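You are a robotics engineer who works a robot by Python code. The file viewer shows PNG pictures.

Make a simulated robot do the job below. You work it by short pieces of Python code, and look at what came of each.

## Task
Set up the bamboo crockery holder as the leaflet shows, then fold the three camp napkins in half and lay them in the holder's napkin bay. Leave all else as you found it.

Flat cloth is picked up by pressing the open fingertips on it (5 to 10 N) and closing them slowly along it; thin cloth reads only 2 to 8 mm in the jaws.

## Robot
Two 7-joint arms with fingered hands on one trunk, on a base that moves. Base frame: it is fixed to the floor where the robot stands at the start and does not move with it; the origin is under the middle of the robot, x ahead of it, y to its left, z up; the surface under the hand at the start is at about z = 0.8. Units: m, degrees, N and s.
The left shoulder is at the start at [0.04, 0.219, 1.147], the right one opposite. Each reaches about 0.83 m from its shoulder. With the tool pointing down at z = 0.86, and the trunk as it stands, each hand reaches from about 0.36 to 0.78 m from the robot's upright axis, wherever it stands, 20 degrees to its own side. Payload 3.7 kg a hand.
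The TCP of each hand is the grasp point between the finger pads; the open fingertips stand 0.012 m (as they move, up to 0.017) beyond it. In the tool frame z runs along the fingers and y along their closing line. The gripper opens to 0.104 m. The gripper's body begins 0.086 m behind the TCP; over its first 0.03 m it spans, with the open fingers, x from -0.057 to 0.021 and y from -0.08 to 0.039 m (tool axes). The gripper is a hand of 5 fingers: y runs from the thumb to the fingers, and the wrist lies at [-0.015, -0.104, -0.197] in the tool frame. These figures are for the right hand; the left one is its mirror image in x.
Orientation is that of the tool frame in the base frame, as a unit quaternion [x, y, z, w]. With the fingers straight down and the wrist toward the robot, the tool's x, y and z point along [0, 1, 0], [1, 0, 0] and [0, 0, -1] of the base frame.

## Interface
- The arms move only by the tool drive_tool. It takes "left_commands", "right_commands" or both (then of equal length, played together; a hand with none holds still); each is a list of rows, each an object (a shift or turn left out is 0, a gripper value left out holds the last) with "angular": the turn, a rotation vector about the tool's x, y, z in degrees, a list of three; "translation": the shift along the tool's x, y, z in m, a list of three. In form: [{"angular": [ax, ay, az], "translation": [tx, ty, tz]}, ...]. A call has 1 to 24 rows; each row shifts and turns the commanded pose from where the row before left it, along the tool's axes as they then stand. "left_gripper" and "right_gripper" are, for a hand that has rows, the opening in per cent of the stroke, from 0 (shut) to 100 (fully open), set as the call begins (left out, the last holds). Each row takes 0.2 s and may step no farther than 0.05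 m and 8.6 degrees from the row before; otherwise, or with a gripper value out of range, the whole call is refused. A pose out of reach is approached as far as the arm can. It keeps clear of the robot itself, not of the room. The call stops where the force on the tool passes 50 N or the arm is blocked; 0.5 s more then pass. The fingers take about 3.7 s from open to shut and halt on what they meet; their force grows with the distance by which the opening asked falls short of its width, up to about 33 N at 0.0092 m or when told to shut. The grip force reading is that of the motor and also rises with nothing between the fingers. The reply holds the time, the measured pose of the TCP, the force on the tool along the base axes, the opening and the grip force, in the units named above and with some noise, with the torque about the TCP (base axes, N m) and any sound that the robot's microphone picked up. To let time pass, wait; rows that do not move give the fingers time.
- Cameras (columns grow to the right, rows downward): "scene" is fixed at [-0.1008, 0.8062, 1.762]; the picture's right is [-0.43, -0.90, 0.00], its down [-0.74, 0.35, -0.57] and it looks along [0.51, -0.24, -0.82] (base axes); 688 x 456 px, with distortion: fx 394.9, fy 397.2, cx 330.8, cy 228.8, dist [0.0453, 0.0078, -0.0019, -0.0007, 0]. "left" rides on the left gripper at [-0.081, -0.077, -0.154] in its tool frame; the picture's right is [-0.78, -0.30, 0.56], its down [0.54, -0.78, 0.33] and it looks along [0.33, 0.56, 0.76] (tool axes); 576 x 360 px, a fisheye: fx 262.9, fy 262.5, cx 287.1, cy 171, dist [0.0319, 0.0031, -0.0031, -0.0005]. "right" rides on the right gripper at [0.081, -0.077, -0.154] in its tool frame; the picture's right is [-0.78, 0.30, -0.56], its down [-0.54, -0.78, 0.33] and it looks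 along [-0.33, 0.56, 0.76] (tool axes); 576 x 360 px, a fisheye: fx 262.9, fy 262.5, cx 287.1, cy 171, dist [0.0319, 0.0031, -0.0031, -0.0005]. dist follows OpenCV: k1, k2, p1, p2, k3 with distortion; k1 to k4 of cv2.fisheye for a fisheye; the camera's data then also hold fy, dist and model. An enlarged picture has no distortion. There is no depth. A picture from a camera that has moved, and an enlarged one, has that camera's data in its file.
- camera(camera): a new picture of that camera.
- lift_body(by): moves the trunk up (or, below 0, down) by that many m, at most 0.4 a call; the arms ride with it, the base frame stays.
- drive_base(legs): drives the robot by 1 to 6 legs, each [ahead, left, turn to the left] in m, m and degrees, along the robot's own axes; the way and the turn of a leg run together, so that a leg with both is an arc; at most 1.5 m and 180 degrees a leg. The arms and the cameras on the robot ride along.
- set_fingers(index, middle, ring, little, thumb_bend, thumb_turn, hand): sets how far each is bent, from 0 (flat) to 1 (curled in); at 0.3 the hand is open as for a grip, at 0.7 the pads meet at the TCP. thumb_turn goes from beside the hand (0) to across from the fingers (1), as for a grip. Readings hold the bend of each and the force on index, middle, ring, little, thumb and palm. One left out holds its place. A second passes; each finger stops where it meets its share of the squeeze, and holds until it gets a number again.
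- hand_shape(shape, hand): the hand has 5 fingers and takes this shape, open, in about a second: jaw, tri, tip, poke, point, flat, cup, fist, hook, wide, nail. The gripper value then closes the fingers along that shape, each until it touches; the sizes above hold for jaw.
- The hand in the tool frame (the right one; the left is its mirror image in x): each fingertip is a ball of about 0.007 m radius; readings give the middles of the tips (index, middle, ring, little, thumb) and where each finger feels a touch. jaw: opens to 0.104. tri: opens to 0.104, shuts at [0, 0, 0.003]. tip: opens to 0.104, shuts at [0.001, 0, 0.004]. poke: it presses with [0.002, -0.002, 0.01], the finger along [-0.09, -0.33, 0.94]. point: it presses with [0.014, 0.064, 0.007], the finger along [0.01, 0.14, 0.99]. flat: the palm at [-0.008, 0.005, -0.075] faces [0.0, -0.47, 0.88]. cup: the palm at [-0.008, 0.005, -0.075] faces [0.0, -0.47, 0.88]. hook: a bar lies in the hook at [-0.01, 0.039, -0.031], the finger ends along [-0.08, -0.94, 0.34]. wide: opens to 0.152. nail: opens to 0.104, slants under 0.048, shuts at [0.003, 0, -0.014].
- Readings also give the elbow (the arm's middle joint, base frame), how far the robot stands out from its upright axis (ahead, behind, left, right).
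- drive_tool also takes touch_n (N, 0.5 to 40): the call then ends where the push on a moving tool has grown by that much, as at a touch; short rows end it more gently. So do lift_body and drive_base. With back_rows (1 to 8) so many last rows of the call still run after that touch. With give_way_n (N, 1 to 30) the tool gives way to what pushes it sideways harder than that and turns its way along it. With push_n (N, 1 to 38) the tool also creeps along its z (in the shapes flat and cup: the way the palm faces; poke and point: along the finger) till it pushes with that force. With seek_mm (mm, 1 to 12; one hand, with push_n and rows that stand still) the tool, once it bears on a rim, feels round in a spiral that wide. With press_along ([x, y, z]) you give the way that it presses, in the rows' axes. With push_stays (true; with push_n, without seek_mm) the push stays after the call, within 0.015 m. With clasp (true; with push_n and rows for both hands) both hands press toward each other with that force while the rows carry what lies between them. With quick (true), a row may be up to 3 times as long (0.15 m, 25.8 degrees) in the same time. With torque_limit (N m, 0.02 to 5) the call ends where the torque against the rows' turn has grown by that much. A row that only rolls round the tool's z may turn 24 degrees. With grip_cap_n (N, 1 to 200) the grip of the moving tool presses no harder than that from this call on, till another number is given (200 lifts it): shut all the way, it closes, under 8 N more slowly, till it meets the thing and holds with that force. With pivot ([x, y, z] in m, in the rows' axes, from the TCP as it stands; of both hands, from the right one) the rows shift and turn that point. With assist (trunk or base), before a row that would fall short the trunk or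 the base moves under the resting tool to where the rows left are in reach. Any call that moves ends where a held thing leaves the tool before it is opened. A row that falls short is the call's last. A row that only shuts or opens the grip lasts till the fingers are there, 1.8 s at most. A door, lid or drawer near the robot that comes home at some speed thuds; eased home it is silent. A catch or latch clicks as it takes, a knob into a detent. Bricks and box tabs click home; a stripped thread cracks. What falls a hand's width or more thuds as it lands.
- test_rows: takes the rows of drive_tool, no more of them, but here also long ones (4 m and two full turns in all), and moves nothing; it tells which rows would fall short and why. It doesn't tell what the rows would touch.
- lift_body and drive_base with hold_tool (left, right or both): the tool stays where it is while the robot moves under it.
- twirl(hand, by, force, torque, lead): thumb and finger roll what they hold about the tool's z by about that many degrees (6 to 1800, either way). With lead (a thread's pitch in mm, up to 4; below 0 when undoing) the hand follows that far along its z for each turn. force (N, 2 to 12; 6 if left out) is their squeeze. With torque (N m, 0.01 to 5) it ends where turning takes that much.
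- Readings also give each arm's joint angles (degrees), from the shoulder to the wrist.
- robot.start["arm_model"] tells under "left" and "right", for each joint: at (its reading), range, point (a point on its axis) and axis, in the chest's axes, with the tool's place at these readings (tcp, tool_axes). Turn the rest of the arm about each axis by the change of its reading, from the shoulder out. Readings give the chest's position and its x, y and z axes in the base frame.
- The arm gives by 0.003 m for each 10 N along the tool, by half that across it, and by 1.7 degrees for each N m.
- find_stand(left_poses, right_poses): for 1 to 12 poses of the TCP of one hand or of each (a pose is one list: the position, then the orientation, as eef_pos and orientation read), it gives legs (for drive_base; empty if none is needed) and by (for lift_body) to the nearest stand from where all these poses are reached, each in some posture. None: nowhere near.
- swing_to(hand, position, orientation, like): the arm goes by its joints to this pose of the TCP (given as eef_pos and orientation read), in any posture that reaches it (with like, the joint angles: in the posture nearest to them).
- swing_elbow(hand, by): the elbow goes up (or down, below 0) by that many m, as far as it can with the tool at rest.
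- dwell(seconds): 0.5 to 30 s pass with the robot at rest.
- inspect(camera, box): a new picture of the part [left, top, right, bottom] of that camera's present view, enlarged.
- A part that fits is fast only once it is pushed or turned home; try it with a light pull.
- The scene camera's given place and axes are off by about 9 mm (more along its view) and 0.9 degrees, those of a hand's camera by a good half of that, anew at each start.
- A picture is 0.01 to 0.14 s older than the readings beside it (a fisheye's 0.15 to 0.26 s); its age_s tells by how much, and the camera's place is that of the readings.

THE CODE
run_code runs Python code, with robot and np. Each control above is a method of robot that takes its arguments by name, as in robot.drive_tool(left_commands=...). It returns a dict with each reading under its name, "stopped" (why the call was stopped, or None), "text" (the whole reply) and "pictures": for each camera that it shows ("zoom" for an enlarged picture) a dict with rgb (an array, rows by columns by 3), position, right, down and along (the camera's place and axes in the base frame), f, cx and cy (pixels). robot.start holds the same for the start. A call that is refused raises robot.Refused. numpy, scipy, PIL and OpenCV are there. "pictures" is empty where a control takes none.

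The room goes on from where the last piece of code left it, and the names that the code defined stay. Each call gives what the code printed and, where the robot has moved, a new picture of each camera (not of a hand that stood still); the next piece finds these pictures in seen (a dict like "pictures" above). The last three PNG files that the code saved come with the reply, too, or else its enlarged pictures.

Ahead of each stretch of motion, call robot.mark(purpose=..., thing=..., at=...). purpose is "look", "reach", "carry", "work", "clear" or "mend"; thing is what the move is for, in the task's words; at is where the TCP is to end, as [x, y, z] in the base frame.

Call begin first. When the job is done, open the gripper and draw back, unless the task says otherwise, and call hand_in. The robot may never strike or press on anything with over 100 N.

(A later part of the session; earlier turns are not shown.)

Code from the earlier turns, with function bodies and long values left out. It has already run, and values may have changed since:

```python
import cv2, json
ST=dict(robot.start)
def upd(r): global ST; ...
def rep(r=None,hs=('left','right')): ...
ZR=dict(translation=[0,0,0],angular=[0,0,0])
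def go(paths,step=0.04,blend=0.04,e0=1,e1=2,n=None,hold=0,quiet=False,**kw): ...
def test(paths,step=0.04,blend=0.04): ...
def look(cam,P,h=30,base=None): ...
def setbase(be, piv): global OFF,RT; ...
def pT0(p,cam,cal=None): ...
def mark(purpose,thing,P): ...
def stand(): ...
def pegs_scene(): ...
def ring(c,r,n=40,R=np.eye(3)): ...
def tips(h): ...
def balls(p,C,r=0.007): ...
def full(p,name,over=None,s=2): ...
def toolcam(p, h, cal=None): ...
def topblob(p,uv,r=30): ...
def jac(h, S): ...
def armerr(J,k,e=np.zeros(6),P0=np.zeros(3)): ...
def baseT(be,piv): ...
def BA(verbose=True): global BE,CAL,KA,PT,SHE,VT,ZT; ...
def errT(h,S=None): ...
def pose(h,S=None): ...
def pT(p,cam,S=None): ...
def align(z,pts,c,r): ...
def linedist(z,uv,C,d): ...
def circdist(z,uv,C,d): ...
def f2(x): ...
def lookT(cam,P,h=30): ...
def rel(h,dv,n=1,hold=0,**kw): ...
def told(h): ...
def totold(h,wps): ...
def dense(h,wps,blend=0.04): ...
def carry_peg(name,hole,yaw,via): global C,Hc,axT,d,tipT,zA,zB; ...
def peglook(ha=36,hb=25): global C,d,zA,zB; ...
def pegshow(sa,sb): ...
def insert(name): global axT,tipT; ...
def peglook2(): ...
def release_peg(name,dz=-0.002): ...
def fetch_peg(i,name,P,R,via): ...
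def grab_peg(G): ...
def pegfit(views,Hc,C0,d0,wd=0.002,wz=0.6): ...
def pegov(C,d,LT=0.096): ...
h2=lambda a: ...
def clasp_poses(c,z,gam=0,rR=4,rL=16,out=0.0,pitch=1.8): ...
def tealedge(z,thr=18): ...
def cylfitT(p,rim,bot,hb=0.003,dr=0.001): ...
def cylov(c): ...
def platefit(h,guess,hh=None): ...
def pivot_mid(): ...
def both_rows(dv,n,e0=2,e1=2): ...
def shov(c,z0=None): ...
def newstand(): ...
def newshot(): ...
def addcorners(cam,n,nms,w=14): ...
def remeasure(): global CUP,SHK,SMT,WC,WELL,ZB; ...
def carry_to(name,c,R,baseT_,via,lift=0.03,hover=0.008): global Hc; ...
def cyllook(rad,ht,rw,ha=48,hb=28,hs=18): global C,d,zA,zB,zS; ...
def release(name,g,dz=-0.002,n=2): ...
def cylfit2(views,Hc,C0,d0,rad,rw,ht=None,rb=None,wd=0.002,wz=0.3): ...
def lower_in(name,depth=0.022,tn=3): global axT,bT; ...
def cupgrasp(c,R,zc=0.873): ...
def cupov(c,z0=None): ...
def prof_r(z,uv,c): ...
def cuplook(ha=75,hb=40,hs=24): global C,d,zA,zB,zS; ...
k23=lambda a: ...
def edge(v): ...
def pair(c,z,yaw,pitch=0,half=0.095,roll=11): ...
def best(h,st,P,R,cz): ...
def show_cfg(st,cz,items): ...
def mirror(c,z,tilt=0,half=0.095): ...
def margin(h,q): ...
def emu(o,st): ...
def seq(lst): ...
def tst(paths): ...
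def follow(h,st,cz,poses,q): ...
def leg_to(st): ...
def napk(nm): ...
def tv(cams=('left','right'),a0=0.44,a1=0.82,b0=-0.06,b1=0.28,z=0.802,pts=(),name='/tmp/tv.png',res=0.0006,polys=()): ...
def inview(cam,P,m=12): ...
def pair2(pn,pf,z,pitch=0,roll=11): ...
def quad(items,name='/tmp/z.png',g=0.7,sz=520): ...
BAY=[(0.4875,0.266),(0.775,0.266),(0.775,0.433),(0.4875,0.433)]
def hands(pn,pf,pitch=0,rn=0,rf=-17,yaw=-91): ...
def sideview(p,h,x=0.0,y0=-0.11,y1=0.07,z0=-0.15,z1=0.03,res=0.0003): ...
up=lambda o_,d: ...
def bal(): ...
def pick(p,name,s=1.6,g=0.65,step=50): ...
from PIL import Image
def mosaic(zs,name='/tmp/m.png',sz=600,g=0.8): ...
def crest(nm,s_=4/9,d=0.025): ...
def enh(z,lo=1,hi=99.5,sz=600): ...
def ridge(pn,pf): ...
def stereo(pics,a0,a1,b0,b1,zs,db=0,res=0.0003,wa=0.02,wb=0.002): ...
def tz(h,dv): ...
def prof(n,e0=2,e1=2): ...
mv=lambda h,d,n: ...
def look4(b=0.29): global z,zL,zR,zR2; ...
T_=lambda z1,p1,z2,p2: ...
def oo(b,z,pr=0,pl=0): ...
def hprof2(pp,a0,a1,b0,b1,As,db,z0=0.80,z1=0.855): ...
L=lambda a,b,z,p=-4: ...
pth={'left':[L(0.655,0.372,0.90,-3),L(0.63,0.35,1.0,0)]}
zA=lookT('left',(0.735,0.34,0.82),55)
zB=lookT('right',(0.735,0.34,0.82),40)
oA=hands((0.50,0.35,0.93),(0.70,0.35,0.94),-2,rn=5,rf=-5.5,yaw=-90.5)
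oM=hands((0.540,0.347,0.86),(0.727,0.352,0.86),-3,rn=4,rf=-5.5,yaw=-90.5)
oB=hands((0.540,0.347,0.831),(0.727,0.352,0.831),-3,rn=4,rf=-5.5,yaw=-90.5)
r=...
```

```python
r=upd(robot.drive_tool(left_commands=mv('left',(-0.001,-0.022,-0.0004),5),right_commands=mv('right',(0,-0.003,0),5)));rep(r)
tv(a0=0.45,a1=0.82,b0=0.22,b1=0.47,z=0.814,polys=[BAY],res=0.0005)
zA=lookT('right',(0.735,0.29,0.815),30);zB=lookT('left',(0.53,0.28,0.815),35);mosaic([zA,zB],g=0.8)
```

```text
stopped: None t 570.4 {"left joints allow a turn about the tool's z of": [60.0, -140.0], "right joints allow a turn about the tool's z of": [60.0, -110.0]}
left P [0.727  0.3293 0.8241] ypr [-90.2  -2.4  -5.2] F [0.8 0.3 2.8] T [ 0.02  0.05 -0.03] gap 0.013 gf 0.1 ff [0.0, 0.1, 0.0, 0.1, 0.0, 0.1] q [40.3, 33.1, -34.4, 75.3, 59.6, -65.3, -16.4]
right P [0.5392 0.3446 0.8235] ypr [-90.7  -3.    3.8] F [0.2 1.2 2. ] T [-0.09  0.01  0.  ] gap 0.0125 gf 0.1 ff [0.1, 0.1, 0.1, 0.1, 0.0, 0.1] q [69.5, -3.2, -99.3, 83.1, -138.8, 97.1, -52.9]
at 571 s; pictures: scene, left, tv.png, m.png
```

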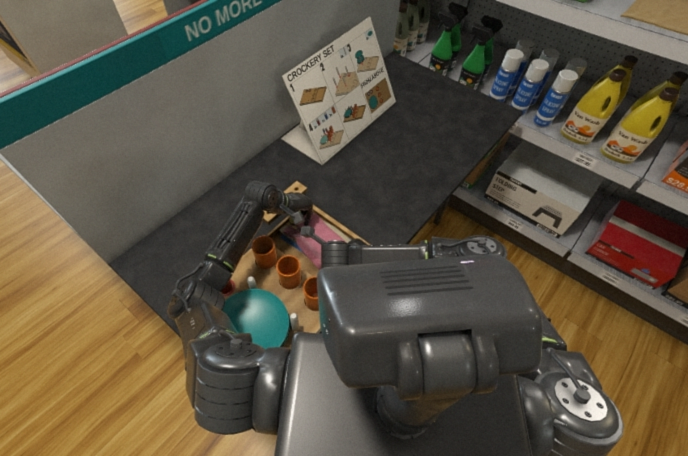

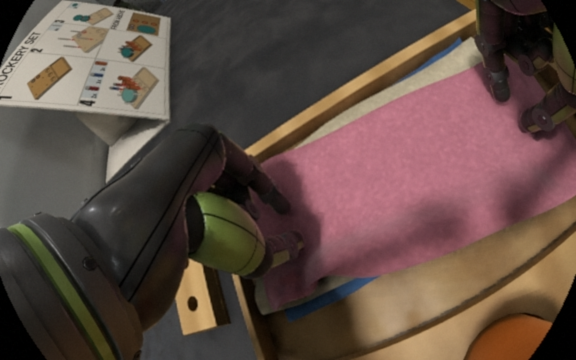

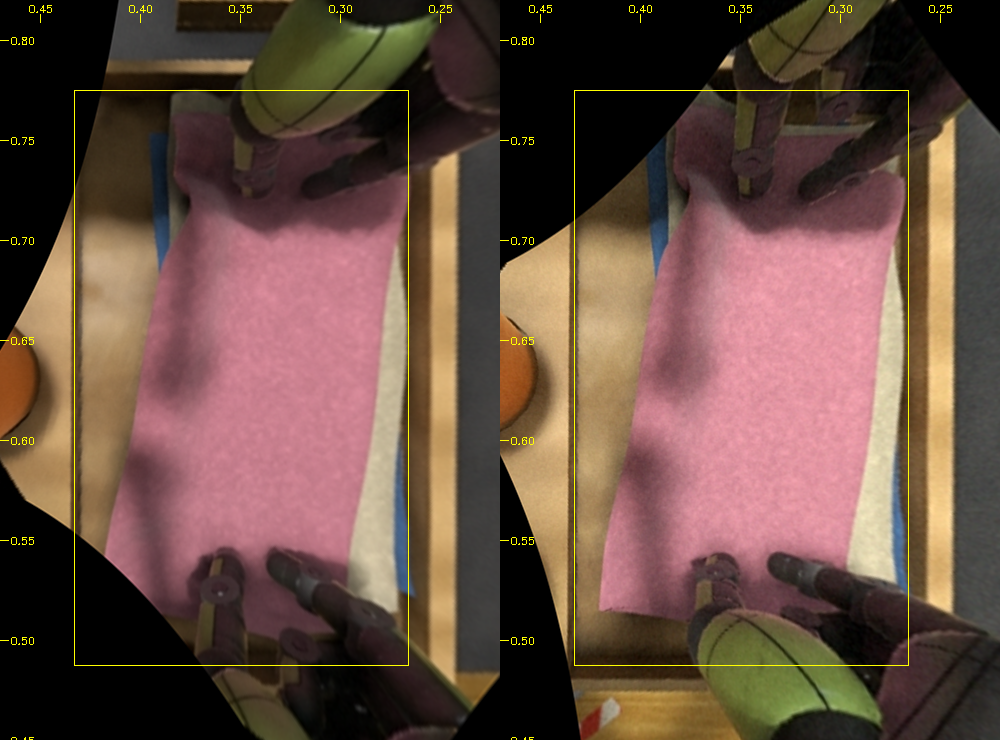

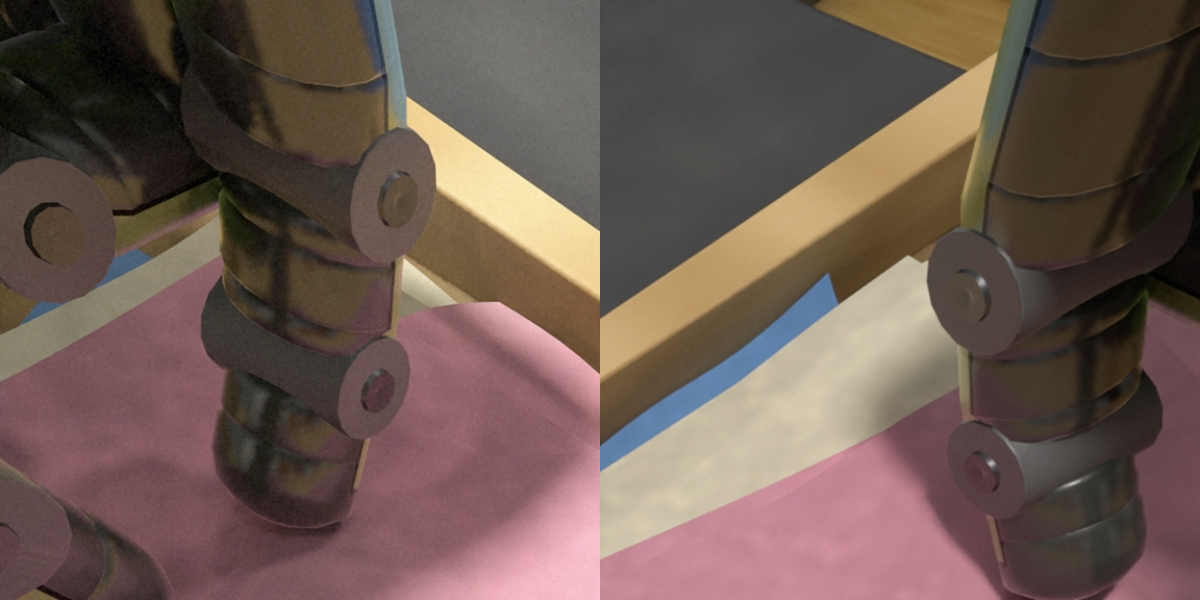

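```python
r=upd(robot.drive_tool(left_commands=mv('left',(-0.001,-0.0105,0),3)));rep(r,['left'])
mark('clear','napkin stack',(0.50,0.35,1.0))
row=dict(translation=[0,0,-0.02],angular=[0,0,0])
r=upd(robot.drive_tool(left_commands=[row],right_commands=[row]));print(r['stopped'])
oE=hands((0.50,0.35,0.99),(0.70,0.35,0.99),0,rn=5,rf=-5.5,yaw=-90.5)
r=go(seq([oE]),n=8,left_gripper=100,right_gripper=100)
if r['stopped']: r=go(seq([oE]),n=8,left_gripper=100,right_gripper=100)
tv(a0=0.45,a1=0.82,b0=0.22,b1=0.47,z=0.814,polys=[BAY],res=0.0005)
zs=[lookT('left',(0.745,0.285,0.815),30),lookT('right',(0.745,0.285,0.815),25),lookT('left',(0.515,0.285,0.815),25),lookT('right',(0.515,0.285,0.815),30)];mosaic(zs,g=0.8)
```

```text
stopped: None t 572.1 {"left joints allow a turn about the tool's z of": [50.0, -130.0]}
left P [0.725  0.3193 0.824 ] ypr [-90.3  -2.5  -5.3] F [0.1 0.7 3.7] T [ 0.02  0.05 -0.05] gap 0.013 gf 0.0 ff [0.0, 0.0, 0.0, 0.1, 0.0, 0.1] q [41.6, 31.5, -35.0, 73.2, 59.1, -65.2, -16.7]
None
stopped: None t 575.5 {"left joints allow a turn about the tool's z of": [100.0, -190.0], "right joints allow a turn about the tool's z of": [240.0, -100.0]}
left P [0.6998 0.3491 0.9902] ypr [-90.6  -0.4  -5.6] F [ 0.3 -0.5  0.3] T [ 0.07  0.03 -0.04] gap 0.1039 gf 0.2 ff [0.0, 0.0, 0.1, 0.0, 0.1, 0.0] q [49.5, 39.6, -29.8, 95.5, 65.2, -83.8, -1.0]
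right P [0.4997 0.349  0.9911] ypr [-90.4  -0.3   5.4] F [ 0.1  0.5 -0.3] T [-0.08  0.02  0.  ] gap 0.0931 gf 0.0 ff [0.1, 0.1, 0.0, 0.1, 0.1, 0.0] q [98.7, 1.9, -99.7, 104.9, -112.1, 102.4, -42.1]
at 580 s; pictures: scene, right, left, tv.png, m.png
```

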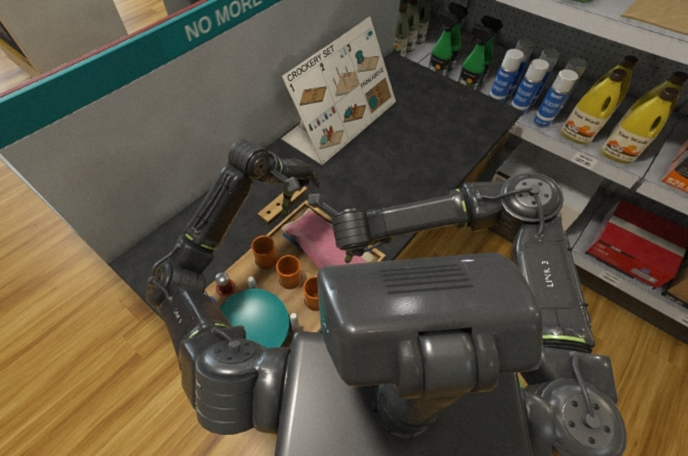

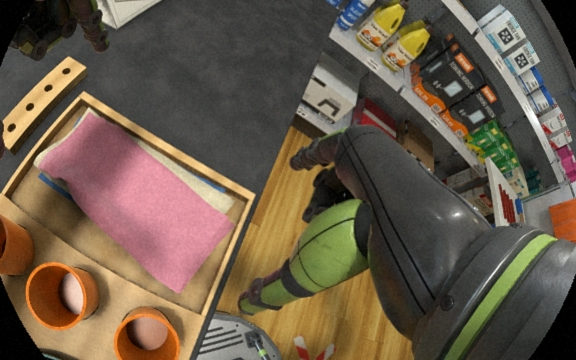

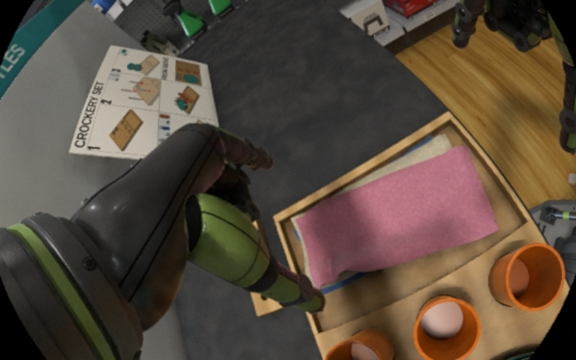

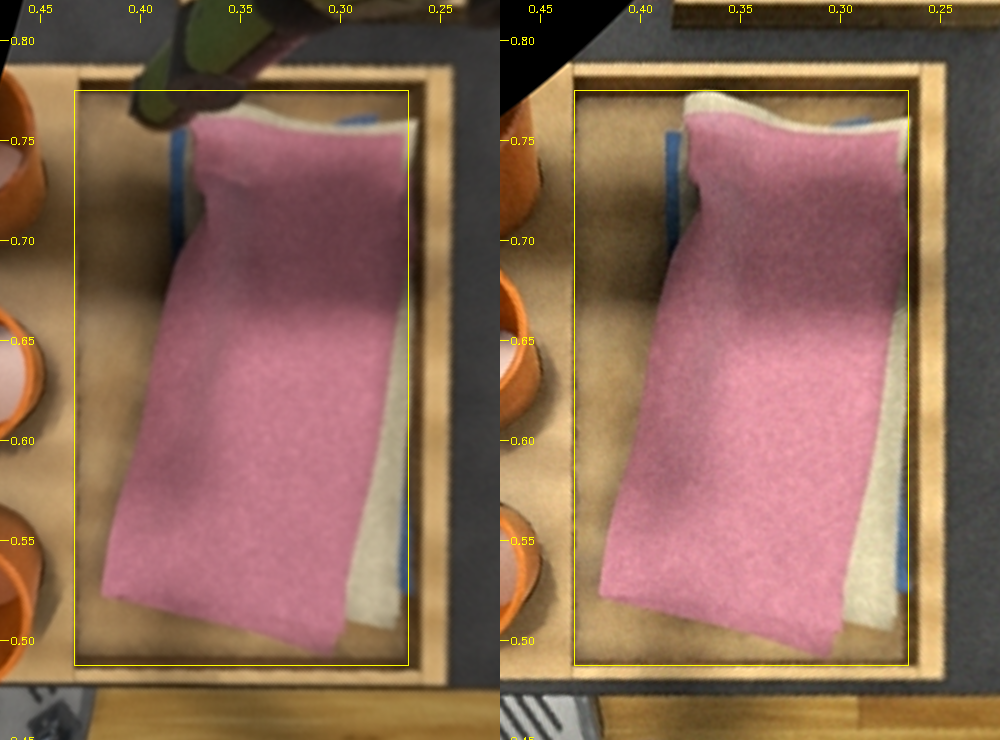

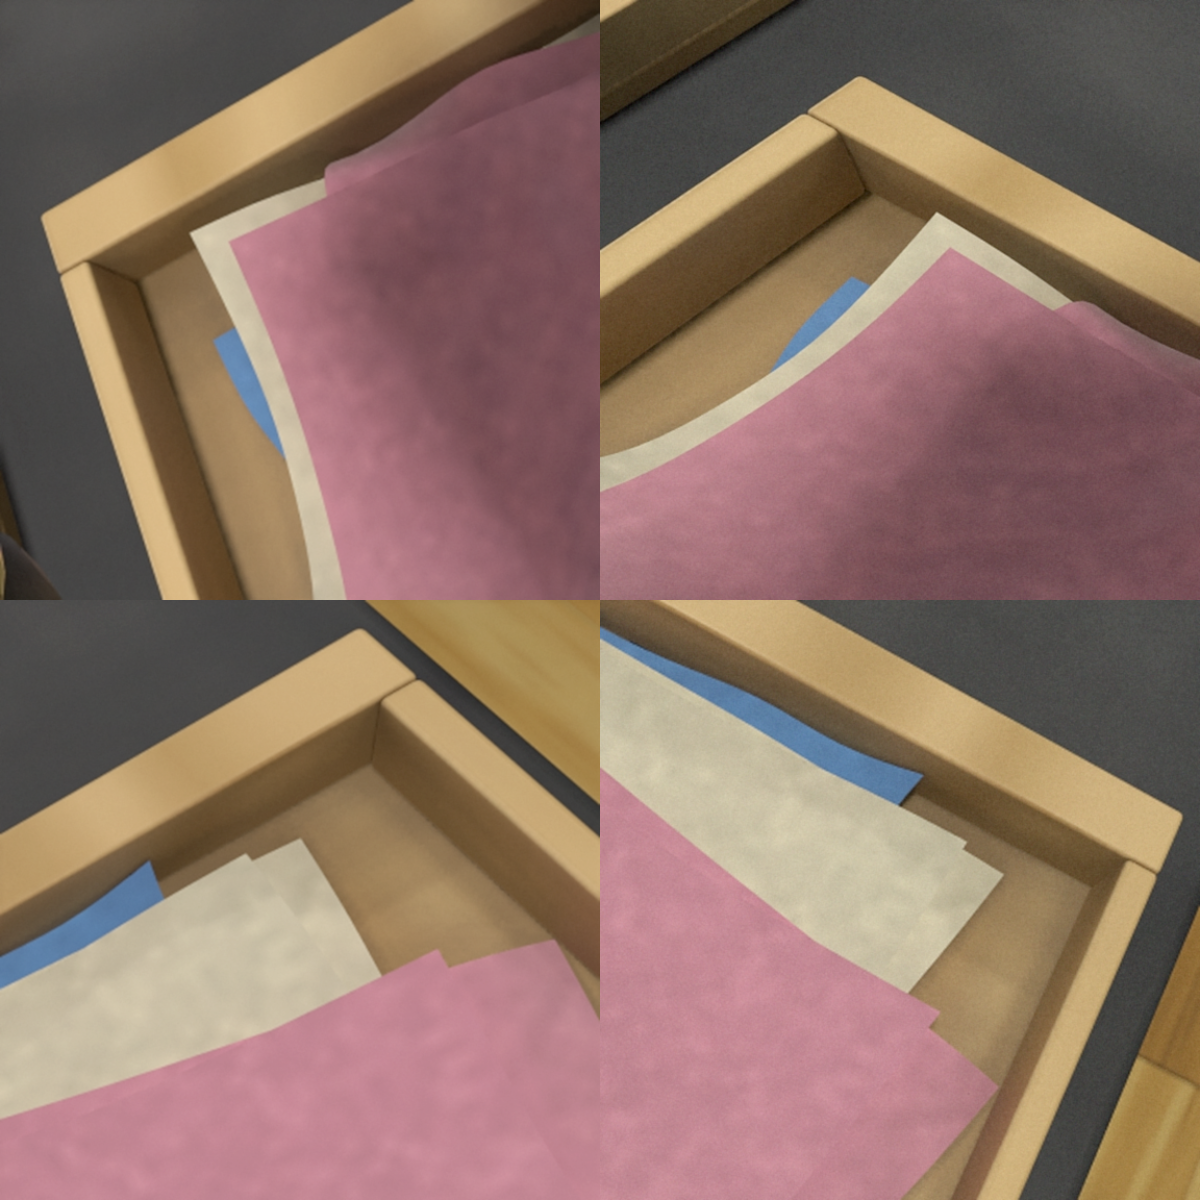

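```python
s=576/600
for nm,i,p1,p2 in (('pink far up',0,(229,242),(350,248)),('pink far low',0,(327,166),(478,301)),('beige far',0,(190,233),(337,212)),('floor far',0,(139,281),(267,190)),('pink near up',2,(440,349),(340,413)),('pink near low',2,(556,339),(397,486)),('blue near low',2,(150,261),(323,174)),('beige near up',2,(247,254),(366,243))):
    print(nm,T_(zs[i],p1,zs[i+1],p2)[0].round(4))
a_=lookT('scene',(0.63,0.56,0.85),75);b_=robot.inspect(camera='scene',box=[270,10,410,165])['pictures']['zoom']
Image.fromarray(np.hstack([cv2.resize(a_['rgb'],(700,700)),cv2.resize(b_['rgb'],(632,700))])).save('/tmp/f.png')
tv(a0=0.45,a1=0.82,b0=0.22,b1=0.56,z=0.899,pts=[(0.724,0.478),(0.632,0.478),(0.540,0.478)],res=0.0006)
```

```text
pink far up [0.7501 0.2737 0.8216]
pink far low [0.7284 0.272  0.8243]
beige far [0.756  0.2688 0.8218]
floor far [0.7716 0.2673 0.8123]
pink near up [0.5035 0.3007 0.8165]
pink near low [0.4886 0.3042 0.8079]
blue near low [0.5225 0.2661 0.8156]
beige near up [0.5107 0.2713 0.8116]
at 584 s; pictures: f.png, tv.png
```

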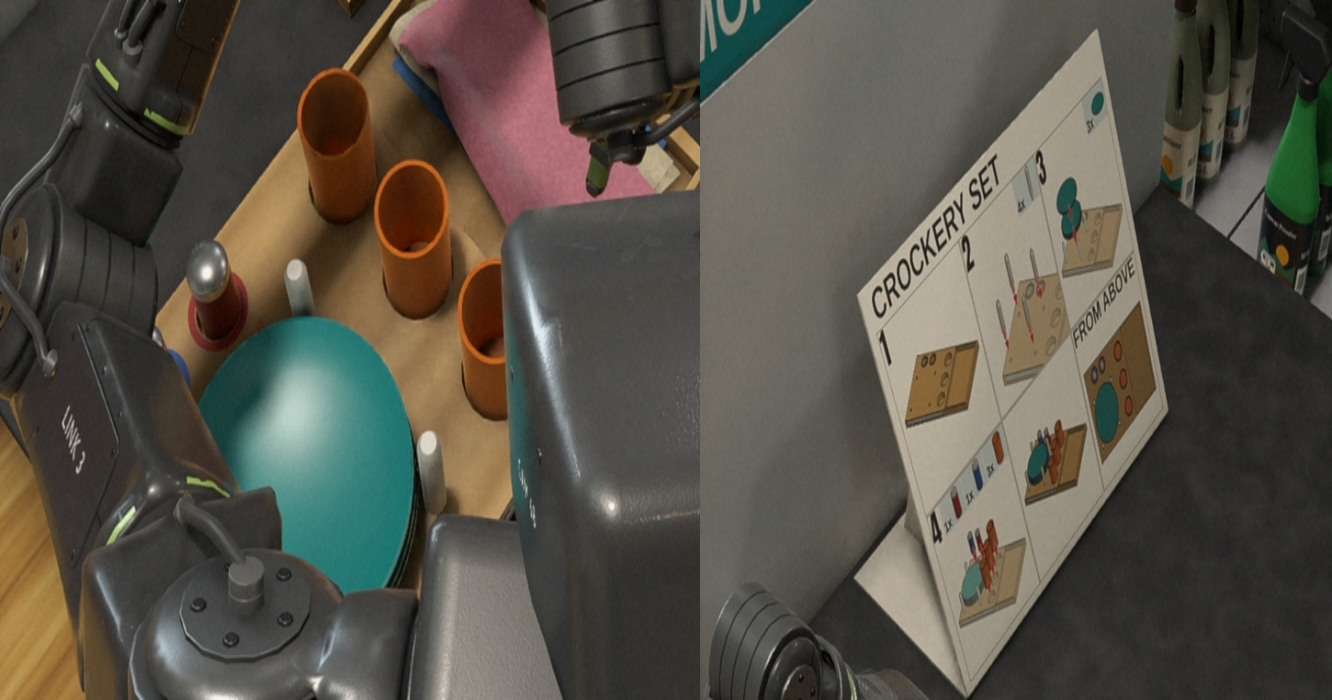

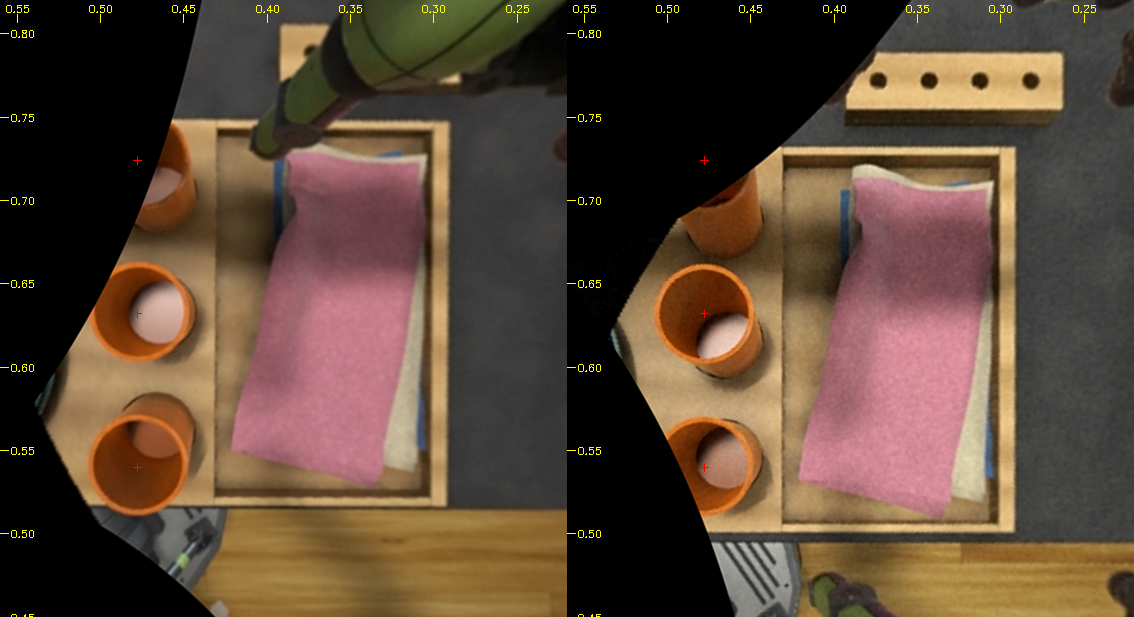

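Request:
hand_in()

```text
Handed in.
```

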